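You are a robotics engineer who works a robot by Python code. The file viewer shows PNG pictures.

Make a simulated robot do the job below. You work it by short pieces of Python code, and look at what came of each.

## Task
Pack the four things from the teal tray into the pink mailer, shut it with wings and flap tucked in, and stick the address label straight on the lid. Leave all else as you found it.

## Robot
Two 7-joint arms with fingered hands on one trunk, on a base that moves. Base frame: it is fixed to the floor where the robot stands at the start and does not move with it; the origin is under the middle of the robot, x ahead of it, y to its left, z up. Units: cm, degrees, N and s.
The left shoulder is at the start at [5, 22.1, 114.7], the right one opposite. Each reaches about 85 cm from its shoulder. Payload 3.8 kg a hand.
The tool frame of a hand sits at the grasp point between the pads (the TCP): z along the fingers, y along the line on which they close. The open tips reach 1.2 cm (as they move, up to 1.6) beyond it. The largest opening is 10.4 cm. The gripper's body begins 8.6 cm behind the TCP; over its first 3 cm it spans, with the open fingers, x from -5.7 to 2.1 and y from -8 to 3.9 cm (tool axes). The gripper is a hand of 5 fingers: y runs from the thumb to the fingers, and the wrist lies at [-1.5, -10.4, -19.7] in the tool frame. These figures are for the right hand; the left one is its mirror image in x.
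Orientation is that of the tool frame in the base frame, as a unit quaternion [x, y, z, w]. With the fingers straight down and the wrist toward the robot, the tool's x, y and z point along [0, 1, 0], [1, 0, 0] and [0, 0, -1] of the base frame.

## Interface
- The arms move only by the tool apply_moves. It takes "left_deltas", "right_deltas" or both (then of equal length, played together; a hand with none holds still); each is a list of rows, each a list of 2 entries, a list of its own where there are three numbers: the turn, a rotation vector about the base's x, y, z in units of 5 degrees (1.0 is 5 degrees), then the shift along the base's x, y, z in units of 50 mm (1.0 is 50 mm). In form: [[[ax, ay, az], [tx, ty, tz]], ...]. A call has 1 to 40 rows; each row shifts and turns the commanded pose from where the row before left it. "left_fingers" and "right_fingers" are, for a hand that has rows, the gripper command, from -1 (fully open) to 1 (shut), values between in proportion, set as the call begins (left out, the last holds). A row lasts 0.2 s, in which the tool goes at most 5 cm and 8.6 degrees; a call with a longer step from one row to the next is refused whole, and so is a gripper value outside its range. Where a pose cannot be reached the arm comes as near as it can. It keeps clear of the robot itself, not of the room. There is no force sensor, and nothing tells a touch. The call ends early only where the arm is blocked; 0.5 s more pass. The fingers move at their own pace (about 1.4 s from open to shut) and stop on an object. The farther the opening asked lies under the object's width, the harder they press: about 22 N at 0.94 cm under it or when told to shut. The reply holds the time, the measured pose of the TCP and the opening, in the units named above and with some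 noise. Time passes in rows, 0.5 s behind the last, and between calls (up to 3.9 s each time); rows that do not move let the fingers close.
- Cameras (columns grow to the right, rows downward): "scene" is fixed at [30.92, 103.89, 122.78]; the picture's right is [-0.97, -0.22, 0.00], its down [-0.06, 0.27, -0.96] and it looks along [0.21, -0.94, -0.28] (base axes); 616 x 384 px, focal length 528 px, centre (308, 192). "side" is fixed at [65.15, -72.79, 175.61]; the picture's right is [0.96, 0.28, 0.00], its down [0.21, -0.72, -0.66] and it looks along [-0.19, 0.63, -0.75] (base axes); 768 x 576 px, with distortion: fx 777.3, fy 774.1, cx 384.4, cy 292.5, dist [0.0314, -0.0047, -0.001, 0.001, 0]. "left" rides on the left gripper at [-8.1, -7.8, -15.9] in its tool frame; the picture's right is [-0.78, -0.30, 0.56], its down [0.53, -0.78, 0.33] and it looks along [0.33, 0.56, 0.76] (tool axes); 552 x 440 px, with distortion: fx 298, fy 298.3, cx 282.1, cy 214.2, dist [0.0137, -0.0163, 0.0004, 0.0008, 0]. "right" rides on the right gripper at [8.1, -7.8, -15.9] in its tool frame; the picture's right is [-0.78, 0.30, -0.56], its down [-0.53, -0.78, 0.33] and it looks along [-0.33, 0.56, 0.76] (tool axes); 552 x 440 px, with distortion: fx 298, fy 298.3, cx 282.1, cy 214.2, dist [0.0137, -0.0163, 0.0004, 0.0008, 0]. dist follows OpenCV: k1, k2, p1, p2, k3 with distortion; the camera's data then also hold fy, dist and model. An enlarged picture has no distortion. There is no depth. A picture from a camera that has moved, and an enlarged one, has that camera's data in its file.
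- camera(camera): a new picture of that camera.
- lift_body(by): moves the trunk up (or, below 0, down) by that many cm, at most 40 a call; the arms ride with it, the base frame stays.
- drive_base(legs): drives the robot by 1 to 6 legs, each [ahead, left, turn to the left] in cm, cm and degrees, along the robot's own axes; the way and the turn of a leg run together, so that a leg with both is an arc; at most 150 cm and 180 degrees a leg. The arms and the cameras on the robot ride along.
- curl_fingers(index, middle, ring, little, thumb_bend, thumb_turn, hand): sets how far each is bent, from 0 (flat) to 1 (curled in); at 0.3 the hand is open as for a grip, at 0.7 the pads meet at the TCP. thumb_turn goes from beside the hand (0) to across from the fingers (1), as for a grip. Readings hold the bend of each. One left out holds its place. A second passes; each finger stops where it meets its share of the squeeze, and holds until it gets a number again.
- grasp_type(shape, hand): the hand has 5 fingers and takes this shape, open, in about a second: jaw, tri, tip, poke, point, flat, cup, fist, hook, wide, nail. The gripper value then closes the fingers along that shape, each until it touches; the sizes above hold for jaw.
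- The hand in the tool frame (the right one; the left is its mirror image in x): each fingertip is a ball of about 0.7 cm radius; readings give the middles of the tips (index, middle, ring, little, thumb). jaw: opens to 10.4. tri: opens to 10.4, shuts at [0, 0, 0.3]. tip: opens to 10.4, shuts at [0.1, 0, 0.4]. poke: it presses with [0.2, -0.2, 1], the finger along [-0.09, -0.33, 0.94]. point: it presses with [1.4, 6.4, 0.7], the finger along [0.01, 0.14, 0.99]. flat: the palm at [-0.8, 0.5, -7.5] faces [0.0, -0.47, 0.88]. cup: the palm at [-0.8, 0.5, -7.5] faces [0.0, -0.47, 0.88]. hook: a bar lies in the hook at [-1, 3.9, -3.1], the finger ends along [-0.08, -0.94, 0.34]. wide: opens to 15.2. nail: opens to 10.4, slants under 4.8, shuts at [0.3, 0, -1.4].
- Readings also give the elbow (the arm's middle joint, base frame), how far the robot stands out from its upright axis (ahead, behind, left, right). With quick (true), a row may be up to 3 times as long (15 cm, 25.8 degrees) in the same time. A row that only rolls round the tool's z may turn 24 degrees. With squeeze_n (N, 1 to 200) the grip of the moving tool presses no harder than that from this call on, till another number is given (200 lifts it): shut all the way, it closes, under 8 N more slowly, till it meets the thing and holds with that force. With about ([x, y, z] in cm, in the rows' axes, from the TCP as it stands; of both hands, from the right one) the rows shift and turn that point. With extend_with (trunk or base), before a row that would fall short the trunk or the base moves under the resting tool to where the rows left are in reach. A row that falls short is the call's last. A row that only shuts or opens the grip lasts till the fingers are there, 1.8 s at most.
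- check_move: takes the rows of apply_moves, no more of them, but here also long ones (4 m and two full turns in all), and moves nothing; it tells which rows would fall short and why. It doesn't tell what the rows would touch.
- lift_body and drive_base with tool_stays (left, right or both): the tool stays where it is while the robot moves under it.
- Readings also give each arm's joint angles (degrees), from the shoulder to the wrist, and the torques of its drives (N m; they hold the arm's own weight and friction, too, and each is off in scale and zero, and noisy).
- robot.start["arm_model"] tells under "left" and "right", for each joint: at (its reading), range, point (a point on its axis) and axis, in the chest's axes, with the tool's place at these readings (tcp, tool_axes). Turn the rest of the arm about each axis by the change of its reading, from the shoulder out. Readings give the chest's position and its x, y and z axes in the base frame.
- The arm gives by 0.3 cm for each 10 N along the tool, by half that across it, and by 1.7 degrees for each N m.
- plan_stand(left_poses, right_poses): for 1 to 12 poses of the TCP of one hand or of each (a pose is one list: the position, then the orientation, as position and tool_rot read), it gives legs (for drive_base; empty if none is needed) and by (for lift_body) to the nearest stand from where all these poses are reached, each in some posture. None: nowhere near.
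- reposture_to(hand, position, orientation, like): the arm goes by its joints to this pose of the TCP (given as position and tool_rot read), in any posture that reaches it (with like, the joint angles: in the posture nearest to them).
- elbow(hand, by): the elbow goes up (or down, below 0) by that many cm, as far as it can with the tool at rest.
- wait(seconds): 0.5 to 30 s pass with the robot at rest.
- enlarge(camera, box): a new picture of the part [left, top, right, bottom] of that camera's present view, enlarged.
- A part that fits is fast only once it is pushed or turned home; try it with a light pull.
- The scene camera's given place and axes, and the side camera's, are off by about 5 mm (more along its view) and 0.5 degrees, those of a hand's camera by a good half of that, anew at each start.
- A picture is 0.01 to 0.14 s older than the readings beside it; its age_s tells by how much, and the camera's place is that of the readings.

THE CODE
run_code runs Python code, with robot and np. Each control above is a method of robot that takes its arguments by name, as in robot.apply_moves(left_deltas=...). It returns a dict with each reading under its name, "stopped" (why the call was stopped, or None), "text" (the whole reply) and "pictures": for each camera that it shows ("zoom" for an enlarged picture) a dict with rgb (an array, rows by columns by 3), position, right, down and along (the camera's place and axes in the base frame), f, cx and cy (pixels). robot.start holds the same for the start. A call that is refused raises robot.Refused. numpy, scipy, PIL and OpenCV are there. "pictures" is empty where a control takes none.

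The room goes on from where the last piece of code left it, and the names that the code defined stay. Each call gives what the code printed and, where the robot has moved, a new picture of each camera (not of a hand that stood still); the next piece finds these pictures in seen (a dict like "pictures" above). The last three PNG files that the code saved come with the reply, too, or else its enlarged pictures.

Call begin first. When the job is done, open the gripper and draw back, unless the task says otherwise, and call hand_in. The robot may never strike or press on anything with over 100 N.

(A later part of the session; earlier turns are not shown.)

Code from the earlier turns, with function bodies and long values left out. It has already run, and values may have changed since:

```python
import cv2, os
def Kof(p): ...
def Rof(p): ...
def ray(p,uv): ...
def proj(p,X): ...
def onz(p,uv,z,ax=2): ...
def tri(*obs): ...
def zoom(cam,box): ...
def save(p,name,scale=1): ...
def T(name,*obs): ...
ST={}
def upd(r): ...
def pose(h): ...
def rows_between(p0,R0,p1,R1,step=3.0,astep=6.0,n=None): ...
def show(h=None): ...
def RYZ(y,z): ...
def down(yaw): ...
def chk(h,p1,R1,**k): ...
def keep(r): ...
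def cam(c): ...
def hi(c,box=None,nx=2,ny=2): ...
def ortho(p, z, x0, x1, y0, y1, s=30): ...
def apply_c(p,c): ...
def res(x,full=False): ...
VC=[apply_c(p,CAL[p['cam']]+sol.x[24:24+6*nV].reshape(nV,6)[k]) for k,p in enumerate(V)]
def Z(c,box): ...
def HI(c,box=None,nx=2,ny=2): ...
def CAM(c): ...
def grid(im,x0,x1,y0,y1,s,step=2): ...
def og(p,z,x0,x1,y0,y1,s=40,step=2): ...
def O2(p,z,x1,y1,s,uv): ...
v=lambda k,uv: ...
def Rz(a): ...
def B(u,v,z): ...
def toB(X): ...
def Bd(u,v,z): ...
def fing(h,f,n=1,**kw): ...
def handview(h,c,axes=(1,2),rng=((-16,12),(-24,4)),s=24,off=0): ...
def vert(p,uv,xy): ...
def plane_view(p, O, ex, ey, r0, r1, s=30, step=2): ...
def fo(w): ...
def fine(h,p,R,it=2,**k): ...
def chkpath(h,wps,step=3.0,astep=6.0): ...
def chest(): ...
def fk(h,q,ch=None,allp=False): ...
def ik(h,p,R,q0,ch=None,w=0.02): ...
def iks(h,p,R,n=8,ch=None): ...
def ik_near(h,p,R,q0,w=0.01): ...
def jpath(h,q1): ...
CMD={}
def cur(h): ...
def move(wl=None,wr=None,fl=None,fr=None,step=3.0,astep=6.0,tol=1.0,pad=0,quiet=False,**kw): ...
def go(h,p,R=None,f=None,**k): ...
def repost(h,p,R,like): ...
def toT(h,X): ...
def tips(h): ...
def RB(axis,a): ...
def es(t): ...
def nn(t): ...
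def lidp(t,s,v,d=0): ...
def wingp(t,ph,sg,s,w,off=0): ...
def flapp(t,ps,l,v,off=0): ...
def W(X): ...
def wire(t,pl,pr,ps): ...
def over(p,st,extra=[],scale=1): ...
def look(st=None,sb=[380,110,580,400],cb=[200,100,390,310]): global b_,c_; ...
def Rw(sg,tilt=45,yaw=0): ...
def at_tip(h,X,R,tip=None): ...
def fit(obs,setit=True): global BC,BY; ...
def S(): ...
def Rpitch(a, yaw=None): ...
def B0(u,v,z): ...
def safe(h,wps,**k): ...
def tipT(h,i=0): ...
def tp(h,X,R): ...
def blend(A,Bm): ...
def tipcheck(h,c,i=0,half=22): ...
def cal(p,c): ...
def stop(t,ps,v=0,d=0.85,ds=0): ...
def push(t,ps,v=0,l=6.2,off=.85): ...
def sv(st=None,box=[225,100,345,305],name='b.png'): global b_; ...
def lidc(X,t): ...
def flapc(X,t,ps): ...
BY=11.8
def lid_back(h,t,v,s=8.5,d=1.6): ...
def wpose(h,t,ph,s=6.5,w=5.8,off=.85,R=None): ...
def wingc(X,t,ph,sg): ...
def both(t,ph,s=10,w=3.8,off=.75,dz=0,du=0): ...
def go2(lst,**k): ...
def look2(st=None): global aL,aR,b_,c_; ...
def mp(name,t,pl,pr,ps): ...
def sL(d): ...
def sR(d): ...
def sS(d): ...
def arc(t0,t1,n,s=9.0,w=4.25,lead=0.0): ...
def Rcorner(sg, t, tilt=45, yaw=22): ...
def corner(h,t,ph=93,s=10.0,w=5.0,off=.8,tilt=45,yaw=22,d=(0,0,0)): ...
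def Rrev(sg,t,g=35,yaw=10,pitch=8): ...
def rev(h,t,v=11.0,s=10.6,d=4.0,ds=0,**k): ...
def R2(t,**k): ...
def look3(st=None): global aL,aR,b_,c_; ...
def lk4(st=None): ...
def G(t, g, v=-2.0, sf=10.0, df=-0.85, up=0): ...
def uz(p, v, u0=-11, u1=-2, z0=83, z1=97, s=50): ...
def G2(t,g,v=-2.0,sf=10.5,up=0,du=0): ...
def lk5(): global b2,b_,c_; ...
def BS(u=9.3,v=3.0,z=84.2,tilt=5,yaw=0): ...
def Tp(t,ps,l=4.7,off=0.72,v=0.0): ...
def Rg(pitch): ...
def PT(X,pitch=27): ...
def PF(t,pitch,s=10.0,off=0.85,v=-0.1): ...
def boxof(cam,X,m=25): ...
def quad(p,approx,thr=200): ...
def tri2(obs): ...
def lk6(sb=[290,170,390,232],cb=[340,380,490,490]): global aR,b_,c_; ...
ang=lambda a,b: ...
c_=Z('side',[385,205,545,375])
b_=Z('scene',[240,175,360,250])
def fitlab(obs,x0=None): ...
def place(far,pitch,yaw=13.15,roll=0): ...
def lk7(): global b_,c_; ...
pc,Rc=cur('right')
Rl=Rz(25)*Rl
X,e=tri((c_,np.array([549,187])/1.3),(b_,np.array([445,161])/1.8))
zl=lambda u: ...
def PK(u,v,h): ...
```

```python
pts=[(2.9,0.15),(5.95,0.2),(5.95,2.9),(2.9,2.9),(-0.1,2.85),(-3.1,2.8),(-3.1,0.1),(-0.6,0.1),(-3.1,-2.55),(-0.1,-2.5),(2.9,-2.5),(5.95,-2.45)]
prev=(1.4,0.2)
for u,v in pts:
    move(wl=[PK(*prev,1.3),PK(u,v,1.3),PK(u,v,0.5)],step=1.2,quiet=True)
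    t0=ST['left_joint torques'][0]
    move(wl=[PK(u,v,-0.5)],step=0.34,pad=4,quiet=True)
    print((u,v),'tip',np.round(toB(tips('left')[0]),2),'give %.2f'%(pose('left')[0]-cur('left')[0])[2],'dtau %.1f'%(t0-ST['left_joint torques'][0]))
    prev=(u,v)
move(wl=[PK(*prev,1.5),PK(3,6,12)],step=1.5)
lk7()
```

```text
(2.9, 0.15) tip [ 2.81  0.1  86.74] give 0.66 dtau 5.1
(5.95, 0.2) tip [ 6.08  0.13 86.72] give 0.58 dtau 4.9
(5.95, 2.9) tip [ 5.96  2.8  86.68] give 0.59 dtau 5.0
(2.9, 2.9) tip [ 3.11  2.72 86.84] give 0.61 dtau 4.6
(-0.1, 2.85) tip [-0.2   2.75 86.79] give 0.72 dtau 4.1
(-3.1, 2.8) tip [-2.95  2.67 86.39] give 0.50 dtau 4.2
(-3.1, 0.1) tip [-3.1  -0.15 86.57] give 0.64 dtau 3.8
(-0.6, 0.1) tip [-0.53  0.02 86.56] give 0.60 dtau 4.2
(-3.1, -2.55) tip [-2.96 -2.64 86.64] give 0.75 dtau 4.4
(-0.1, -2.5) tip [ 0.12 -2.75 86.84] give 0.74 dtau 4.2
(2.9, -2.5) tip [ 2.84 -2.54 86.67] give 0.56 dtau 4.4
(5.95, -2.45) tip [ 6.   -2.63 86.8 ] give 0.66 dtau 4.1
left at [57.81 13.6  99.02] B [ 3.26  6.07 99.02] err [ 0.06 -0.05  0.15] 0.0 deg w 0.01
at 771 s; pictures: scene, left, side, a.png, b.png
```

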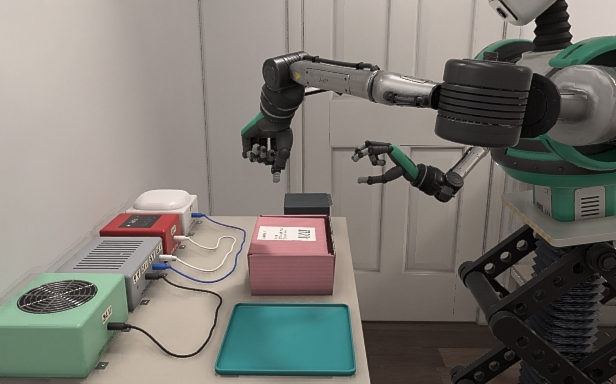

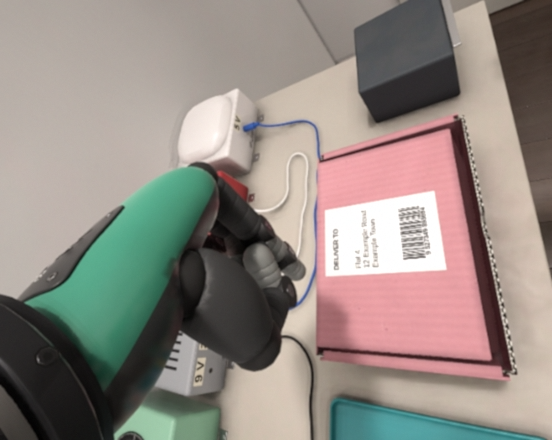

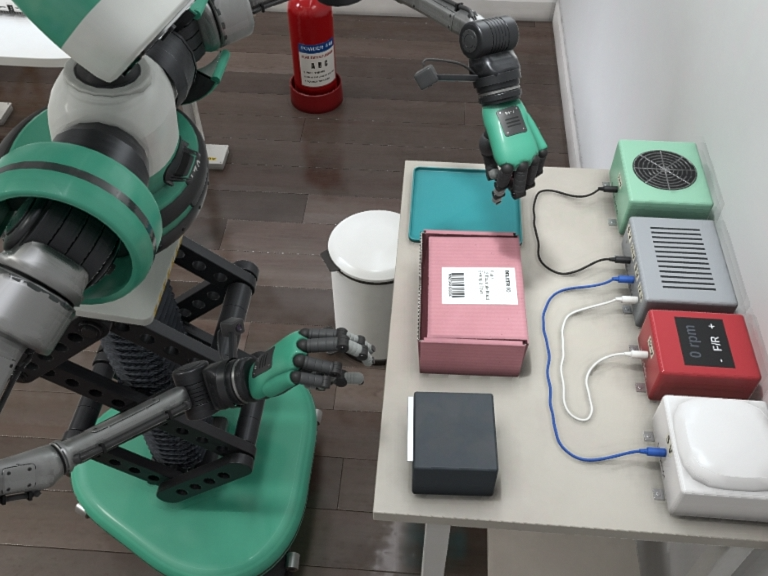

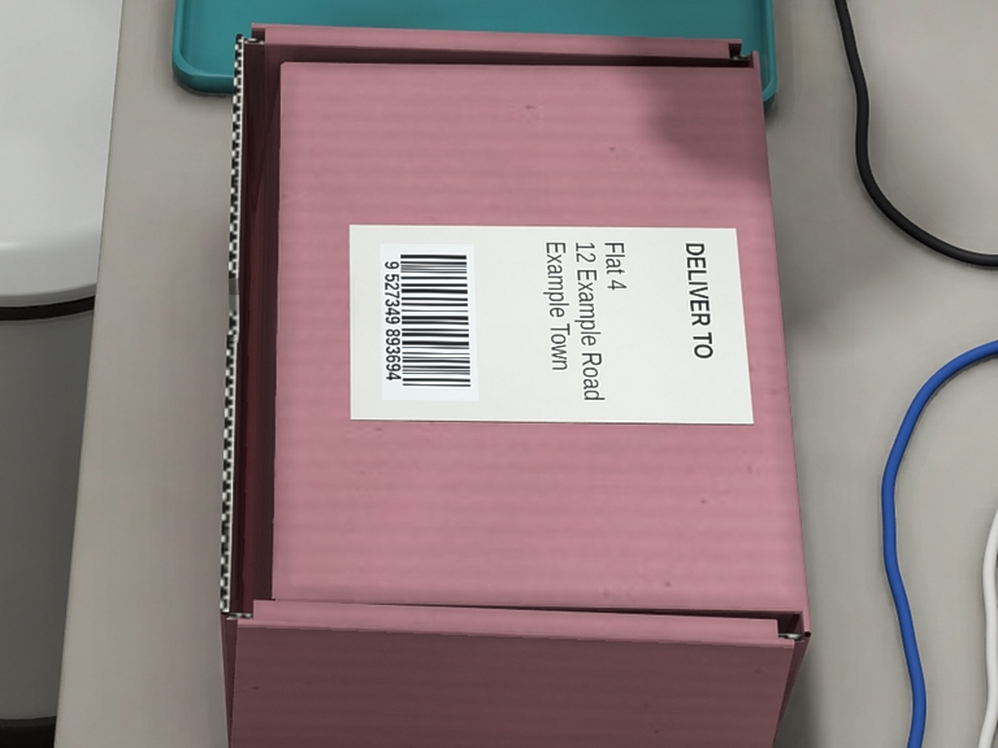

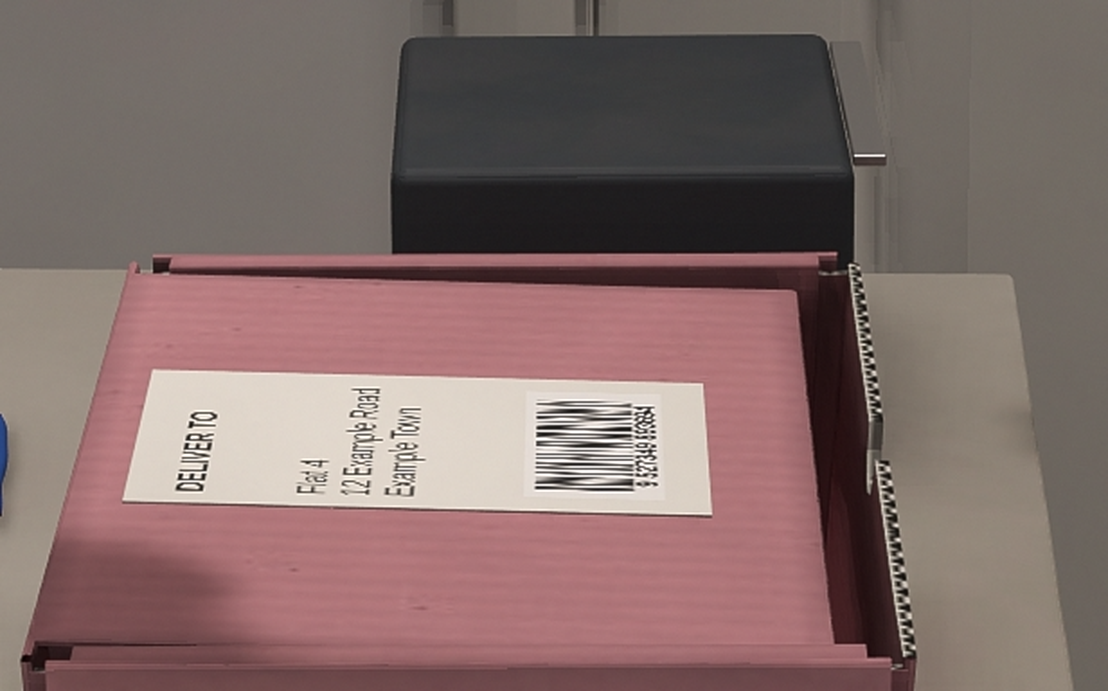

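```python
s0=robot.start['pictures']
print(s0.keys())
n1=robot.camera(camera='scene')['pictures']['scene']['rgb'];n2=robot.camera(camera='side')['pictures']['side']['rgb']
cr=lambda im,b,s:cv2.resize(im[b[1]:b[3],b[0]:b[2]],None,fx=s,fy=s,interpolation=cv2.INTER_CUBIC)
save(np.hstack([cr(s0['scene']['rgb'],[225,195,365,305],5),cr(n1,[225,195,365,305],5)]),'a.png')
save(np.hstack([cr(s0['side']['rgb'],[360,130,768,540],1.8),cr(n2,[360,130,768,540],1.8)]),'b.png')
print([(i,v['rgb'].shape) for i,v in (VC.items() if isinstance(VC,dict) else enumerate(VC))])
```

```text
dict_keys(['scene', 'right', 'left', 'side'])
[(0, (1300, 1625, 3)), (1, (1300, 1625, 3)), (2, (1300, 1625, 3)), (3, (1300, 1625, 3)), (4, (1300, 1625, 3)), (5, (1300, 1625, 3)), (6, (1300, 1625, 3)), (7, (1300, 1625, 3)), (8, (1300, 1625, 3)), (9, (1300, 1625, 3)), (10, (1300, 1625, 3)), (11, (1682, 1759, 3)), (12, (1096, 1626, 3))]
at 771 s; pictures: a.png, b.png
```

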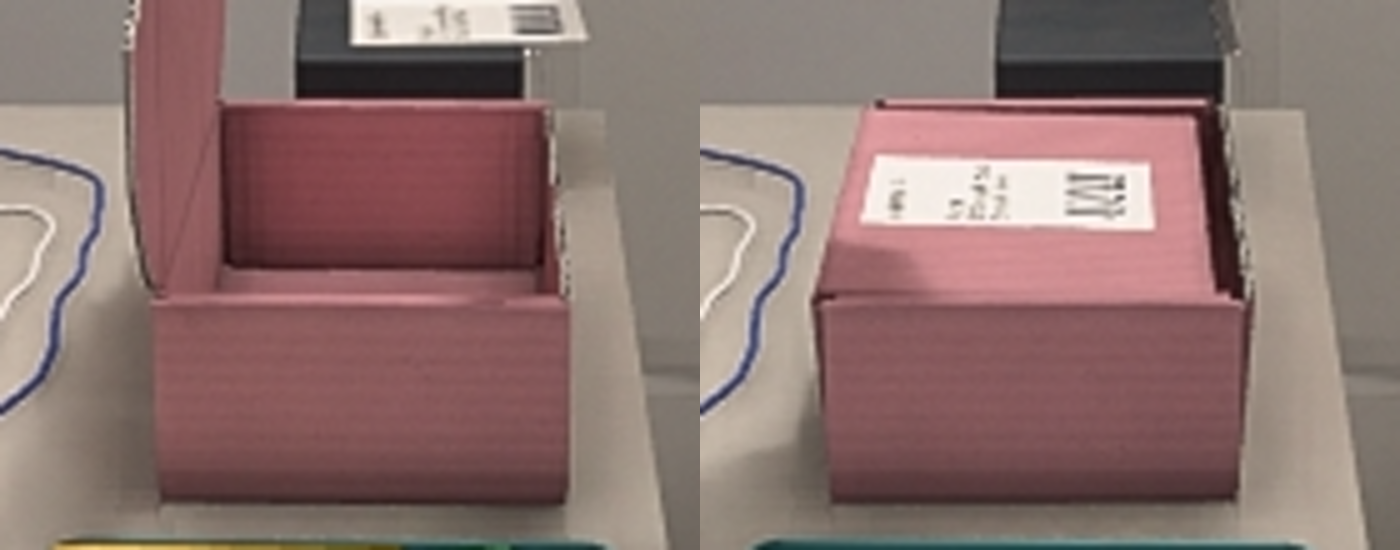

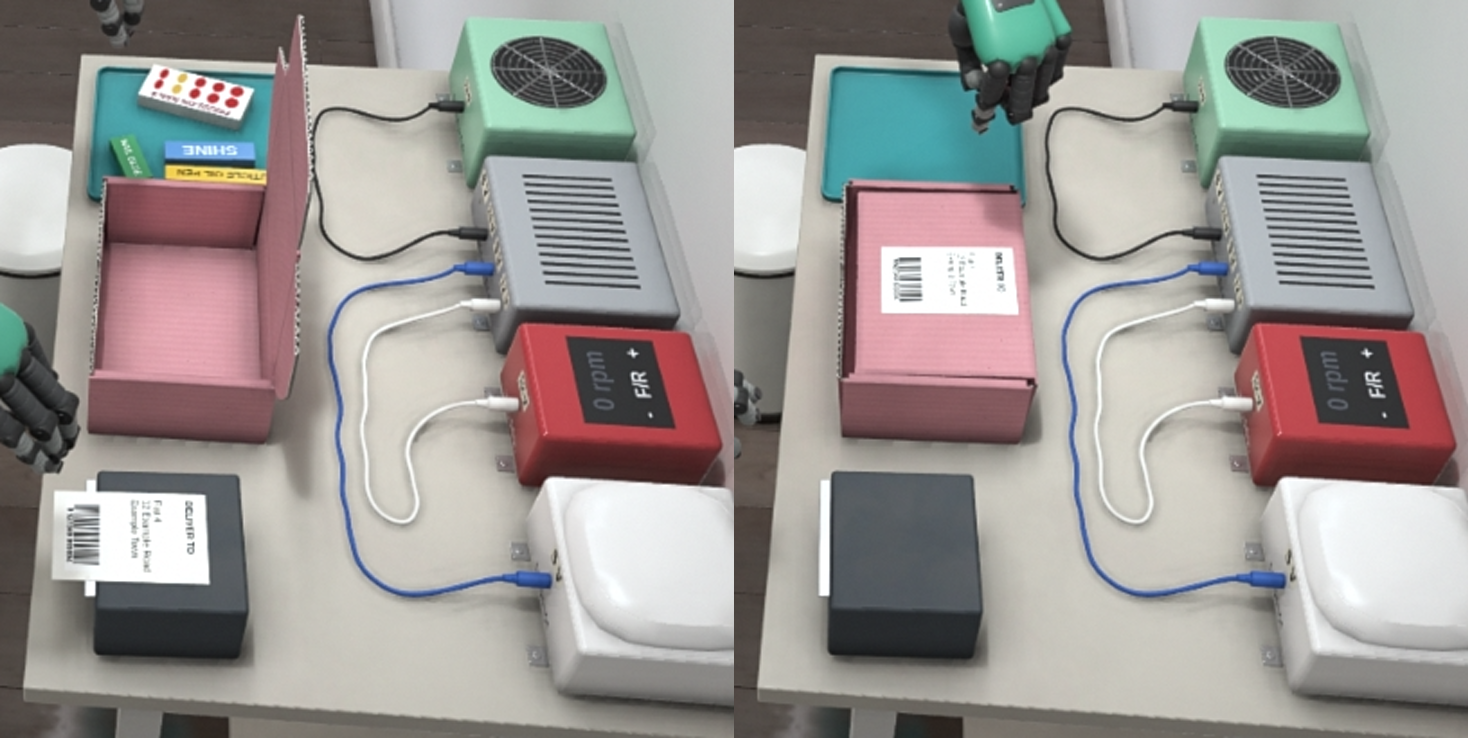

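```python
pb,Rb=BS(u=9.15,v=4.0,tilt=0,yaw=3)
safe('left',[(pb+Bd(1.5,0,16),Rb)])
upd(robot.grasp_type(shape='jaw',hand='left'))
safe('left',[(pb+Bd(1.5,0,8),Rb),(pb+Bd(1.2,0,0),Rb),(pb+Bd(0.55,0,0),Rb)],fl=-1,step=2)
print([np.round(toB(x),2) for x in tips('left')])
Rr=Rpitch(70)
wr=[(B(-12,-8,91),Rr),(B(-11.5,3.5,86.5),Rr),(B(-9.6,3.5,84.8),Rr)]
safe('right',wr,fr=1,step=2,squeeze_n=15)
print([np.round(toB(x),2) for x in tips('right')]);show()
def lk8():
    global c_,b_
    c_=Z('side',[400,225,560,385]);b_=Z('scene',[228,205,358,300]);save(c_,'a.png',1.3);save(b_,'b.png',1.8)
lk8()
```

```text
4 every row is in reach
left at [ 65.44  13.13 100.27] B [ 10.59   3.92 100.27] err [-0.04 -0.09  0.07] 0.2 deg w 0.01
7 every row is in reach
left at [64.66 12.96 84.23] B [ 9.8   3.93 84.23] err [ 0.11 -0.05  0.03] 0.2 deg w 9.59
[array([ 9.46, -1.98, 84.1 ]), array([11.2 , -1.91, 83.78]), array([12.83, -1.88, 84.32]), array([14.35, -1.54, 86.14]), array([ 9.46,  9.81, 83.97])]
11 every row is in reach
right at [45.97  8.2  84.88] B [-9.48  3.44 84.88] err [ 0.13 -0.03  0.08] 0.2 deg w 0.02
[array([-8.92,  4.34, 85.26]), array([-8.99,  2.58, 84.91]), array([-15.77,   0.95,  86.62]), array([-16.35,  -0.28,  86.85]), array([-9.32,  3.51, 84.69])]
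left [64.67 12.97 84.23] y [ 0.27 -0.96  0.  ] z [ 0. -0. -1.] w 9.59 q [86.7, 18.1, -86.0, 48.1, 115.1, -64.1, -65.7] elb [31.54, 31.03, 108.55]
right [45.97  8.2  84.88] y [0.34 0.07 0.94] z [ 0.91  0.21 -0.34] w 0.02 q [-3.2, 10.2, -51.9, 104.4, 65.1, 53.8, -75.9] elb [10.58, -27.6, 85.24]
at 783 s; pictures: scene, right, left, side, a.png, b.png
```

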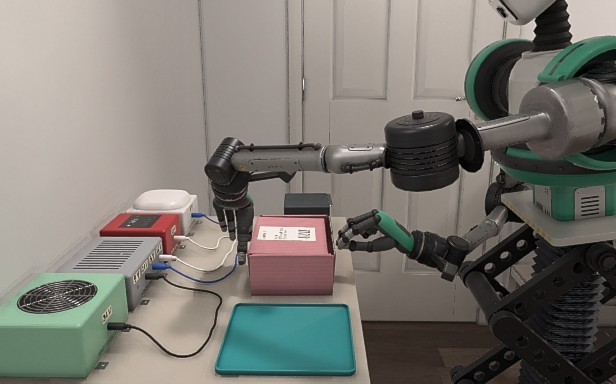

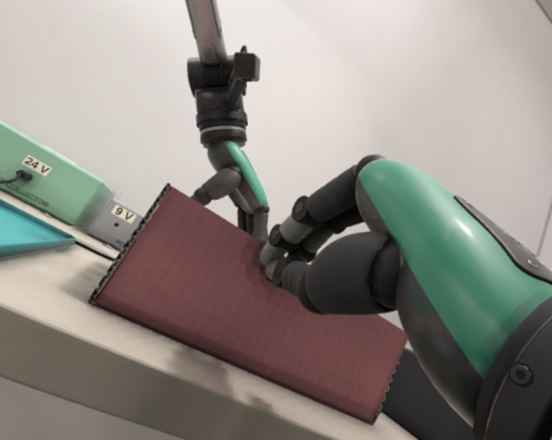

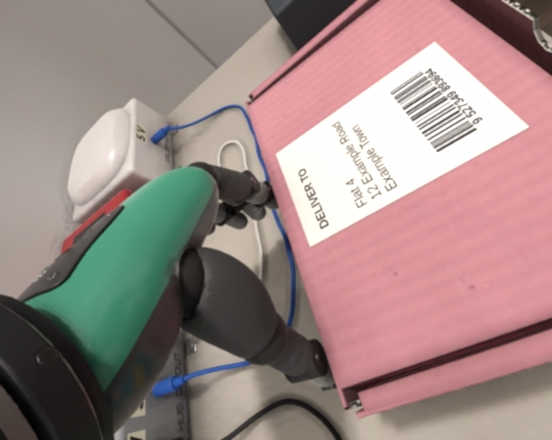

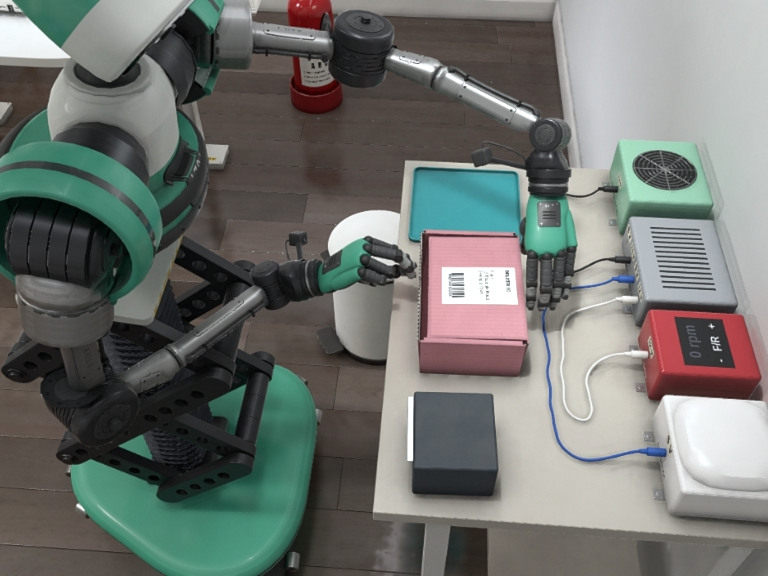

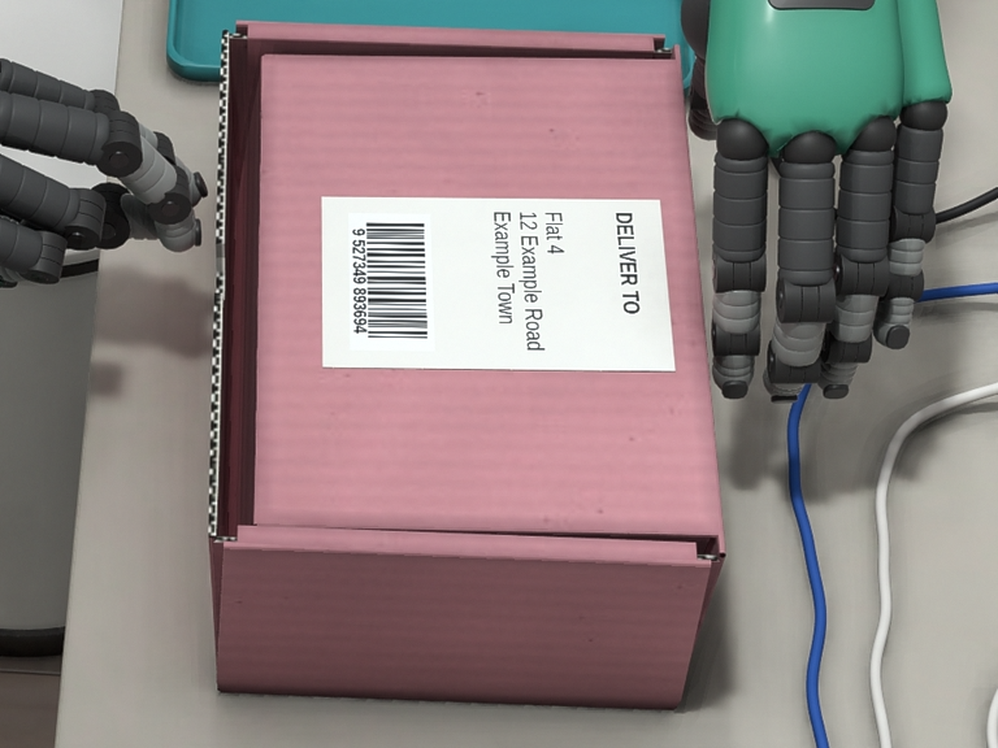

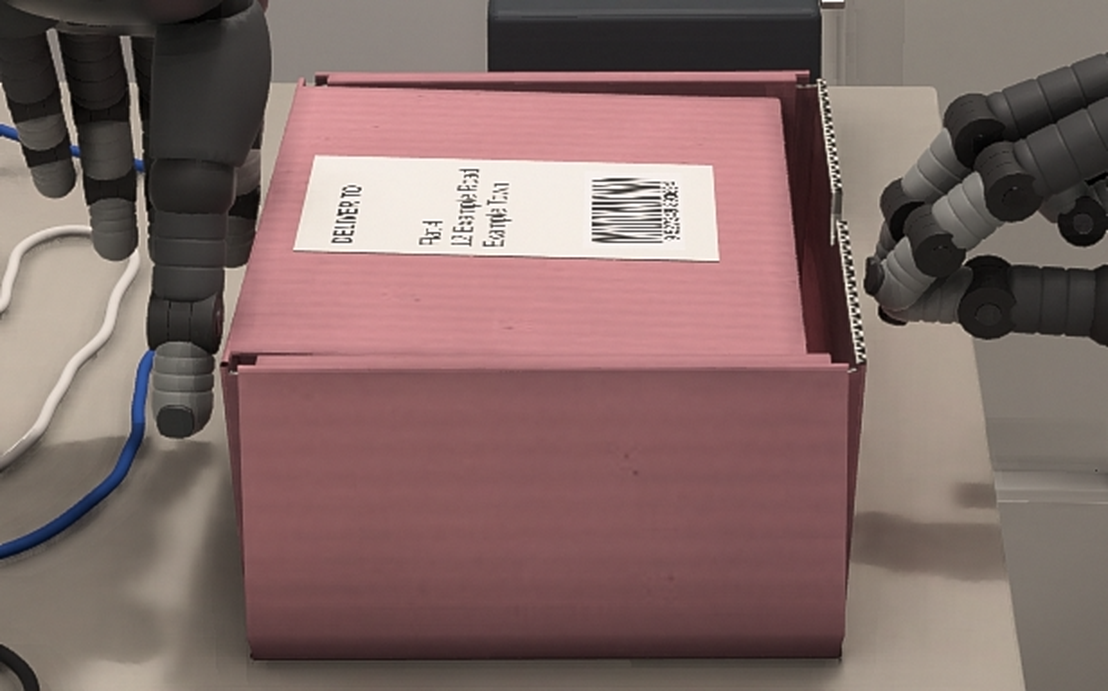

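```python
pl0,Rl0=cur('left');pr0,Rr0=cur('right')
tl=np.array(ST['left_joint torques']);tr=np.array(ST['right_joint torques'])
def sq(a):
    go2([[(pl0+Bd(-0.35-a,0,0),Rl0),(pr0+Bd(0.45+a,0,0),Rr0)]],step=0.15)
    print(np.round(np.array(ST['left_joint torques'])-tl,1),np.round(np.array(ST['right_joint torques'])-tr,1))
    print(toB(tips('left')[0]),toB(tips('left')[4]),toB(tips('right')[0]))
sq(0.35);lk8()
```

```text
left at [64.07 12.91 84.31] B [ 9.21  4.01 84.31] err [0.2  0.05 0.11] 0.2 deg w 9.55
right at [46.51  8.34 84.9 ] B [-8.93  3.46 84.9 ] err [-0.11 -0.07  0.1 ] 0.3 deg w 0.02
[-1.6 -0.9 -0.6  1.   0.3 -1.   0.1] [ 1.8  0.8  1.3 -0.6  0.3  0.2 -0. ]
[ 9.05 -1.75 84.16] [ 9.02 10.   84.19] [-8.56  4.39 85.15]
at 787 s; pictures: scene, right, left, side, a.png, b.png
```

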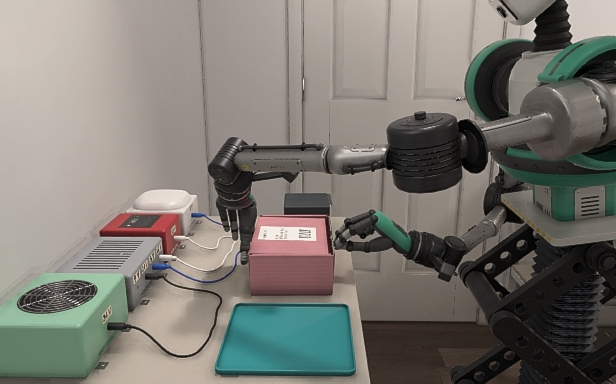

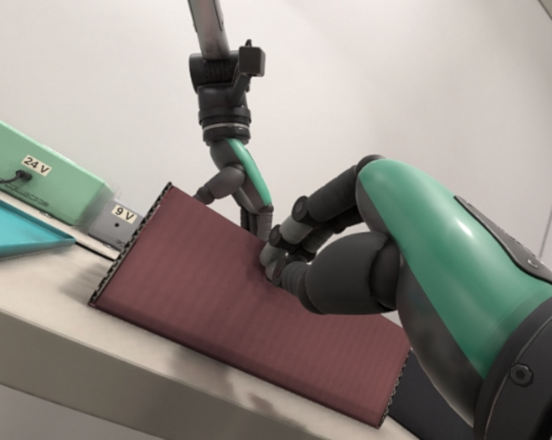

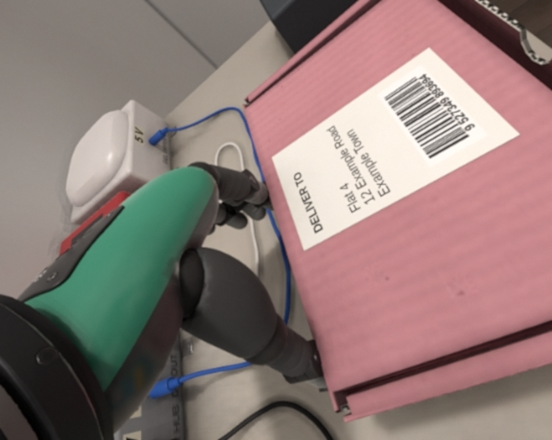

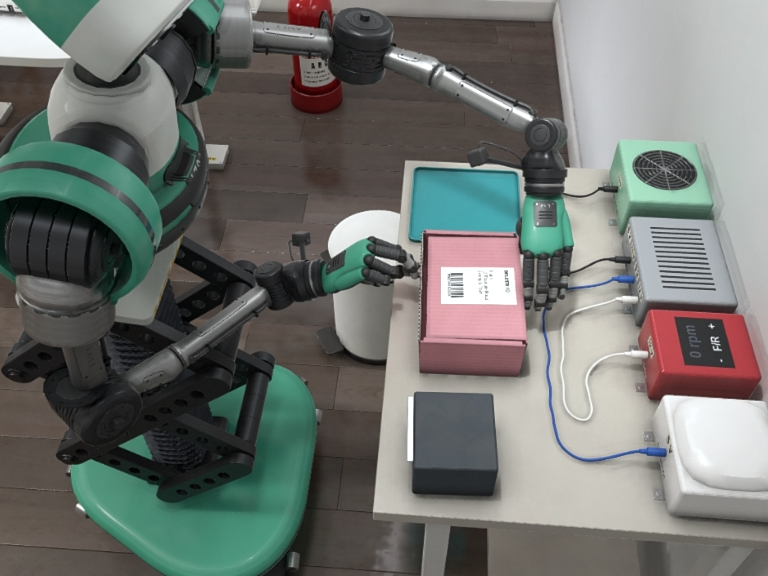

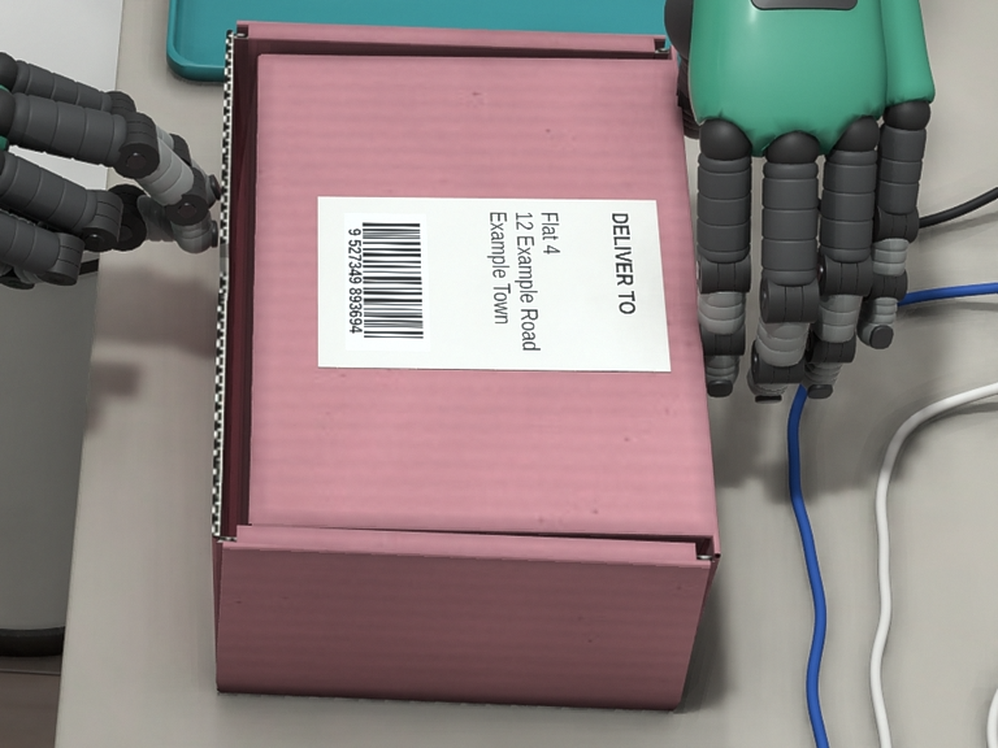

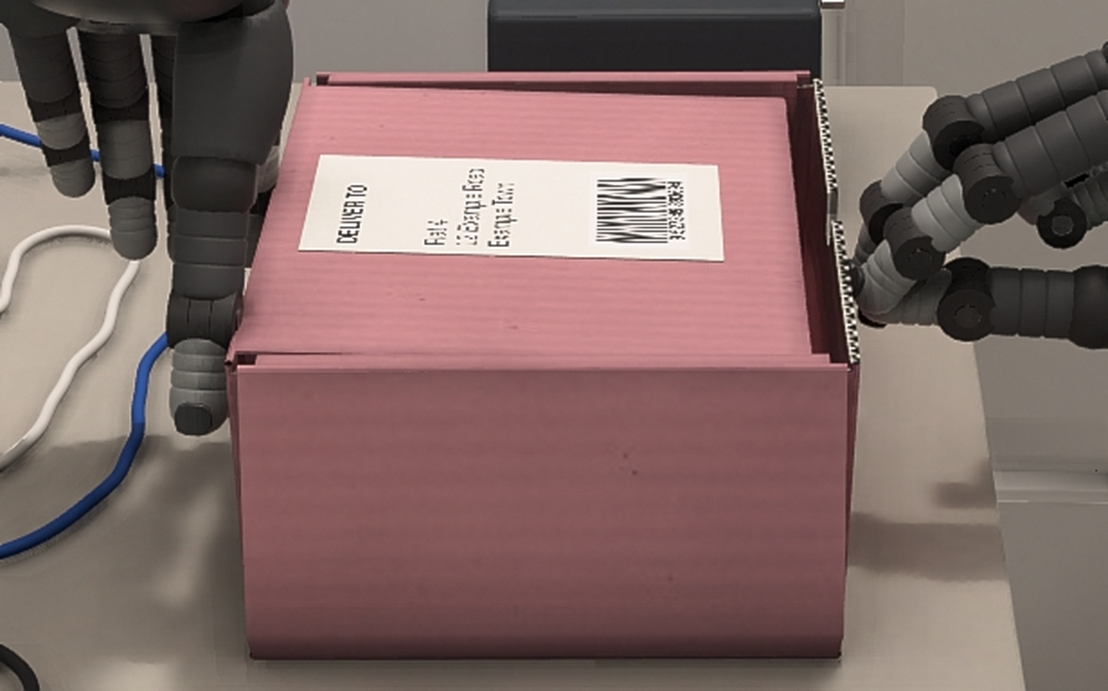

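```python
sq(0.7);lk8()
```

```text
left at [63.75 12.69 84.43] B [ 8.85  3.86 84.43] err [ 0.22 -0.09  0.23] 0.4 deg w 9.31
right at [46.87  8.33 84.91] B [-8.58  3.37 84.91] err [-0.1  -0.16  0.11] 0.3 deg w 0.02
[-2.8 -0.  -1.1  0.9  0.  -1.2  0. ] [ 1.9  0.1  1.4 -0.7  0.4  0.3 -0.1]
[ 8.55 -0.98 83.99] [ 8.38  9.72 84.28] [-8.21  4.3  85.16]
at 789 s; pictures: scene, right, left, side, a.png, b.png
```

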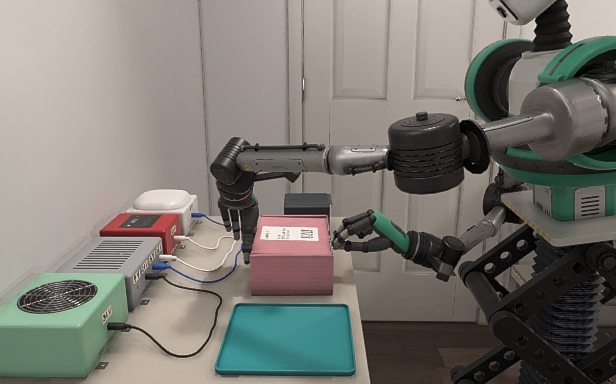

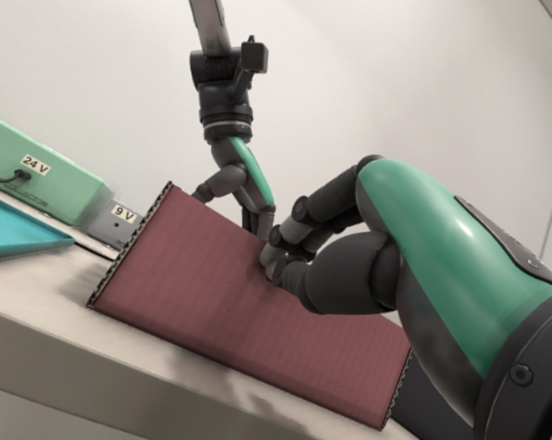

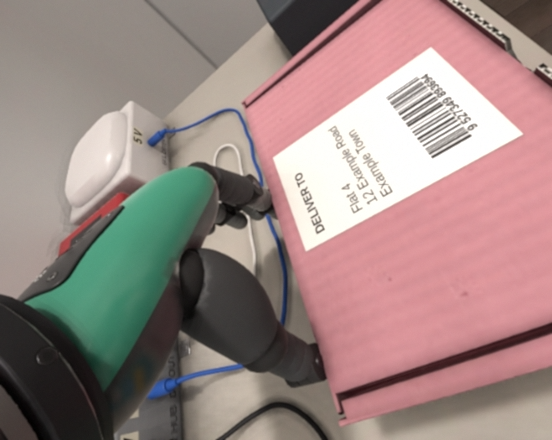

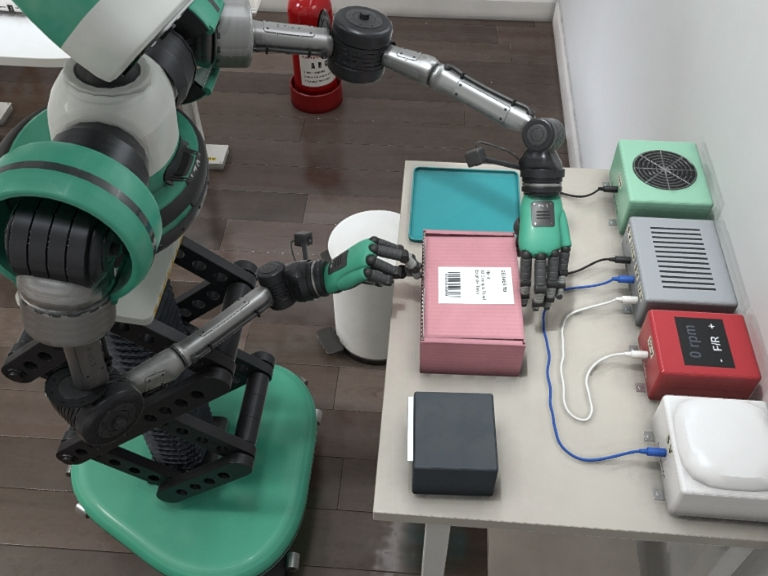

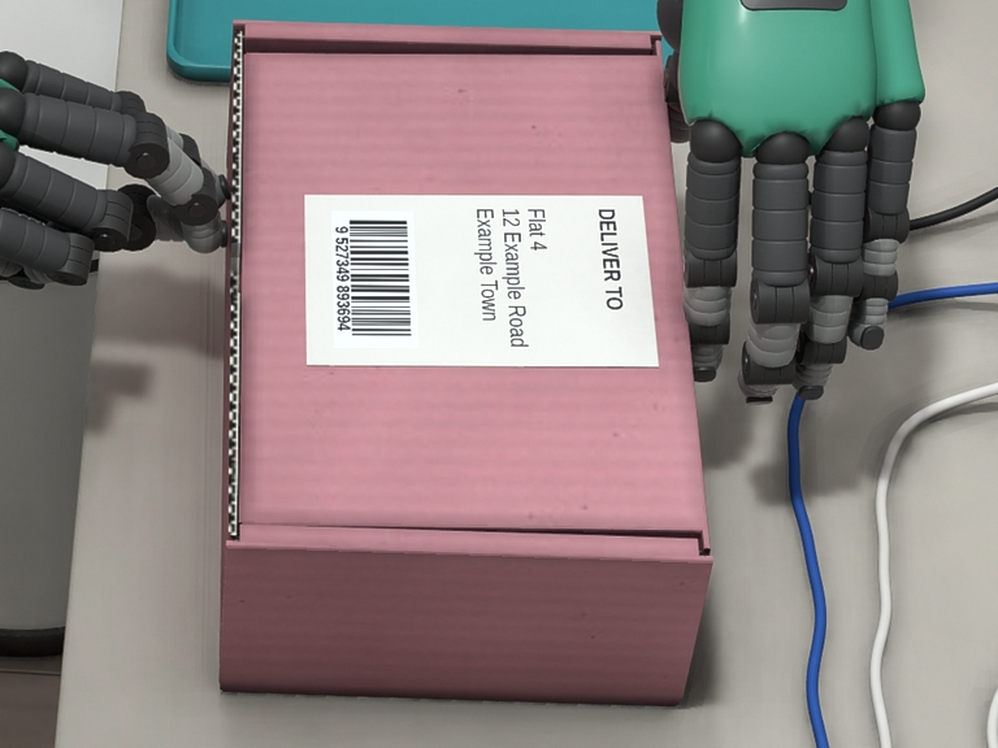

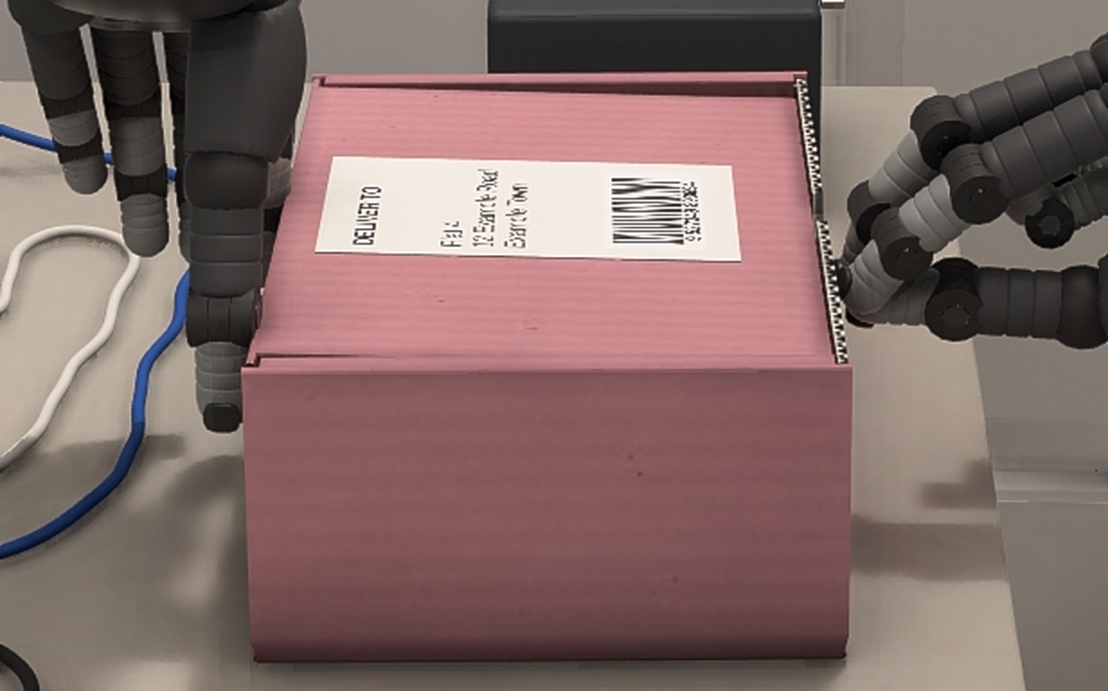

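```python
upd(robot.wait(seconds=10))
go2([[(pl0+Bd(0.6,0,0),Rl0),(pr0+Bd(-0.6,0,0),Rr0)]],step=0.12)
upd(robot.wait(seconds=3))
lk8()
```

```text
left at [65.23 13.   84.2 ] B [10.36  3.84 84.2 ] err [ 0.1  -0.15  0.  ] 0.3 deg w 10.29
right at [45.32  7.96 84.83] B [-10.17   3.35  84.83] err [ 0.06 -0.14  0.03] 0.2 deg w 0.02
at 808 s; pictures: scene, right, left, side, a.png, b.png
```

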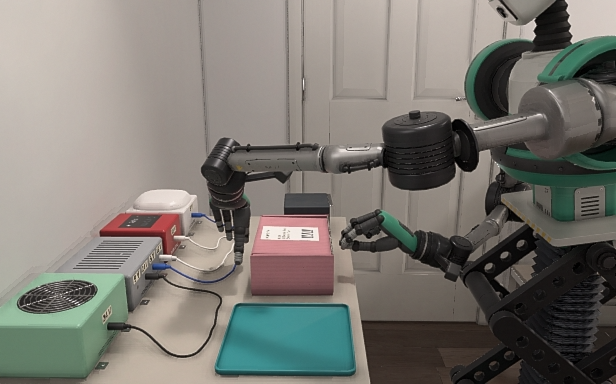

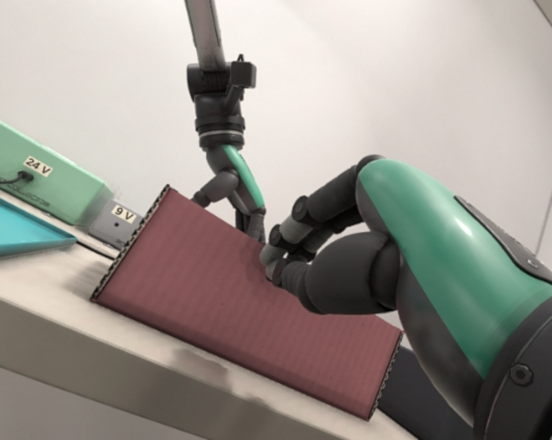

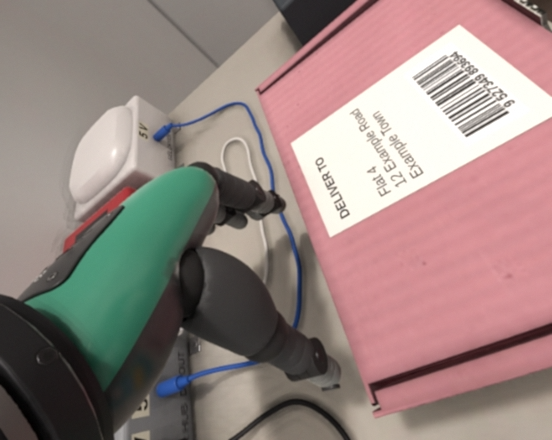

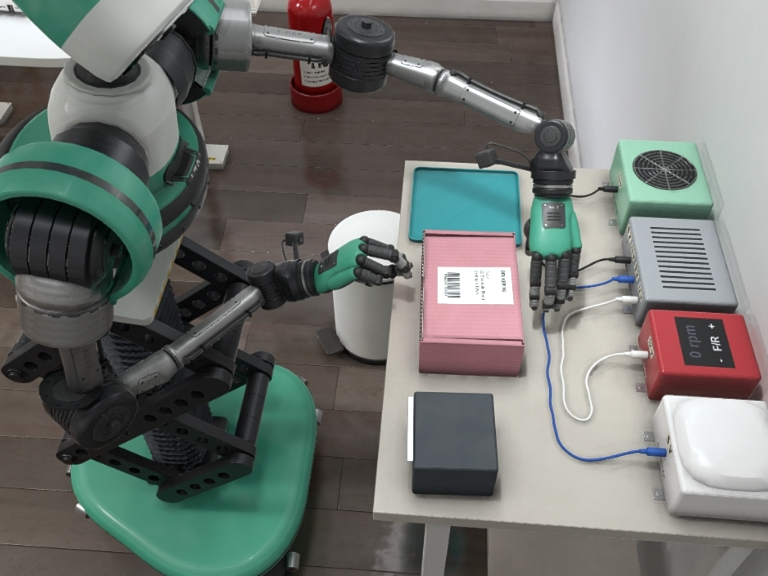

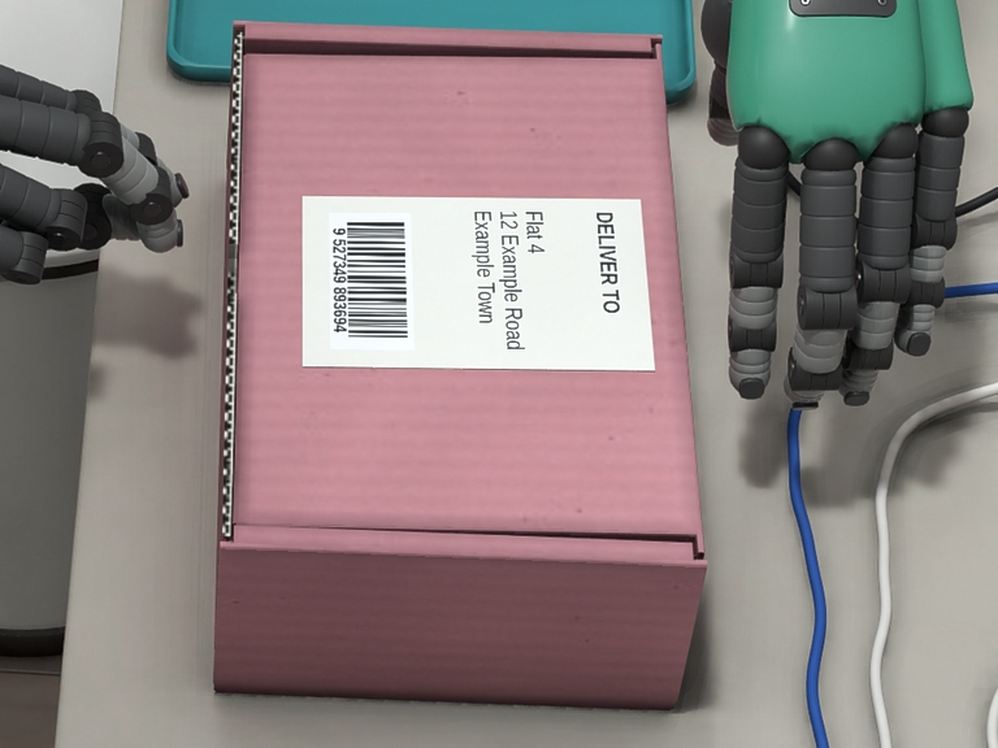

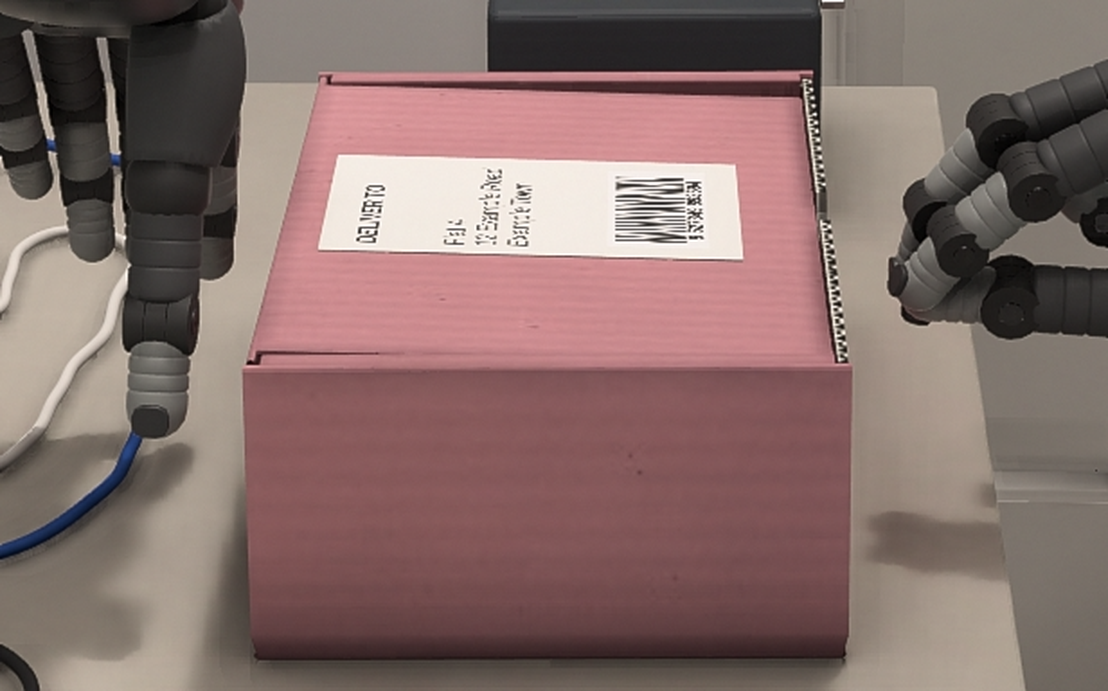

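```python
pl,Rl_=cur('left');pr,Rr_=cur('right')
safe('left',[(pl+Bd(0.5,0,16),Rl_),(pl+Bd(-12,24,24),Rl_)])
safe('right',[(pr+Bd(-3,-2,3),Rr_),(B(-15,-20,94),Rr_)])
upd(robot.grasp_type(shape='jaw',hand='right'))
fing('right',-1,n=3,squeeze_n=200)
r=upd(robot.drive_base(legs=[[-15,0,0]]));CMD.clear();print(r['stopped'])
A1=Z('scene',[235,205,345,300])
upd(robot.wait(seconds=30))
A2=Z('scene',[235,205,345,300]);C2=Z('side',[400,222,545,382])
print('change',np.abs(cv2.GaussianBlur(A1['rgb'],(0,0),2).astype(float)/A1['rgb'].mean()-cv2.GaussianBlur(A2['rgb'],(0,0),2)/A2['rgb'].mean()).max())
save(np.hstack([A1['rgb'],A2['rgb']]),'b.png');save(C2,'a.png',1.6);show()
```

```text
16 every row is in reach
left at [ 48.3   33.67 108.23] B [ -1.55  27.75 108.23] err [ 0.2  -0.21  0.03] 0.3 deg w 10.29
10 every row is in reach
right at [ 45.92 -16.    94.23] B [-14.91 -20.14  94.23] err [ 0.12 -0.12  0.23] 0.4 deg w 0.02
None
change 0.015196988736683847
left [ 33.68  30.65 108.2 ] y [ 0.27 -0.96  0.  ] z [ 0. -0. -1.] w 10.29 q [105.0, 61.9, -76.2, 82.6, 123.8, -91.6, -58.3] elb [1.17, 43.17, 116.95]
right [ 31.49 -19.12  94.09] y [0.34 0.07 0.94] z [ 0.91  0.21 -0.34] w 9.73 q [-36.7, 60.0, -16.9, 143.0, 83.8, 59.8, -62.6] elb [-4.13, -52.87, 101.24]
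at 850 s; pictures: scene, right, left, side, b.png, a.png
```

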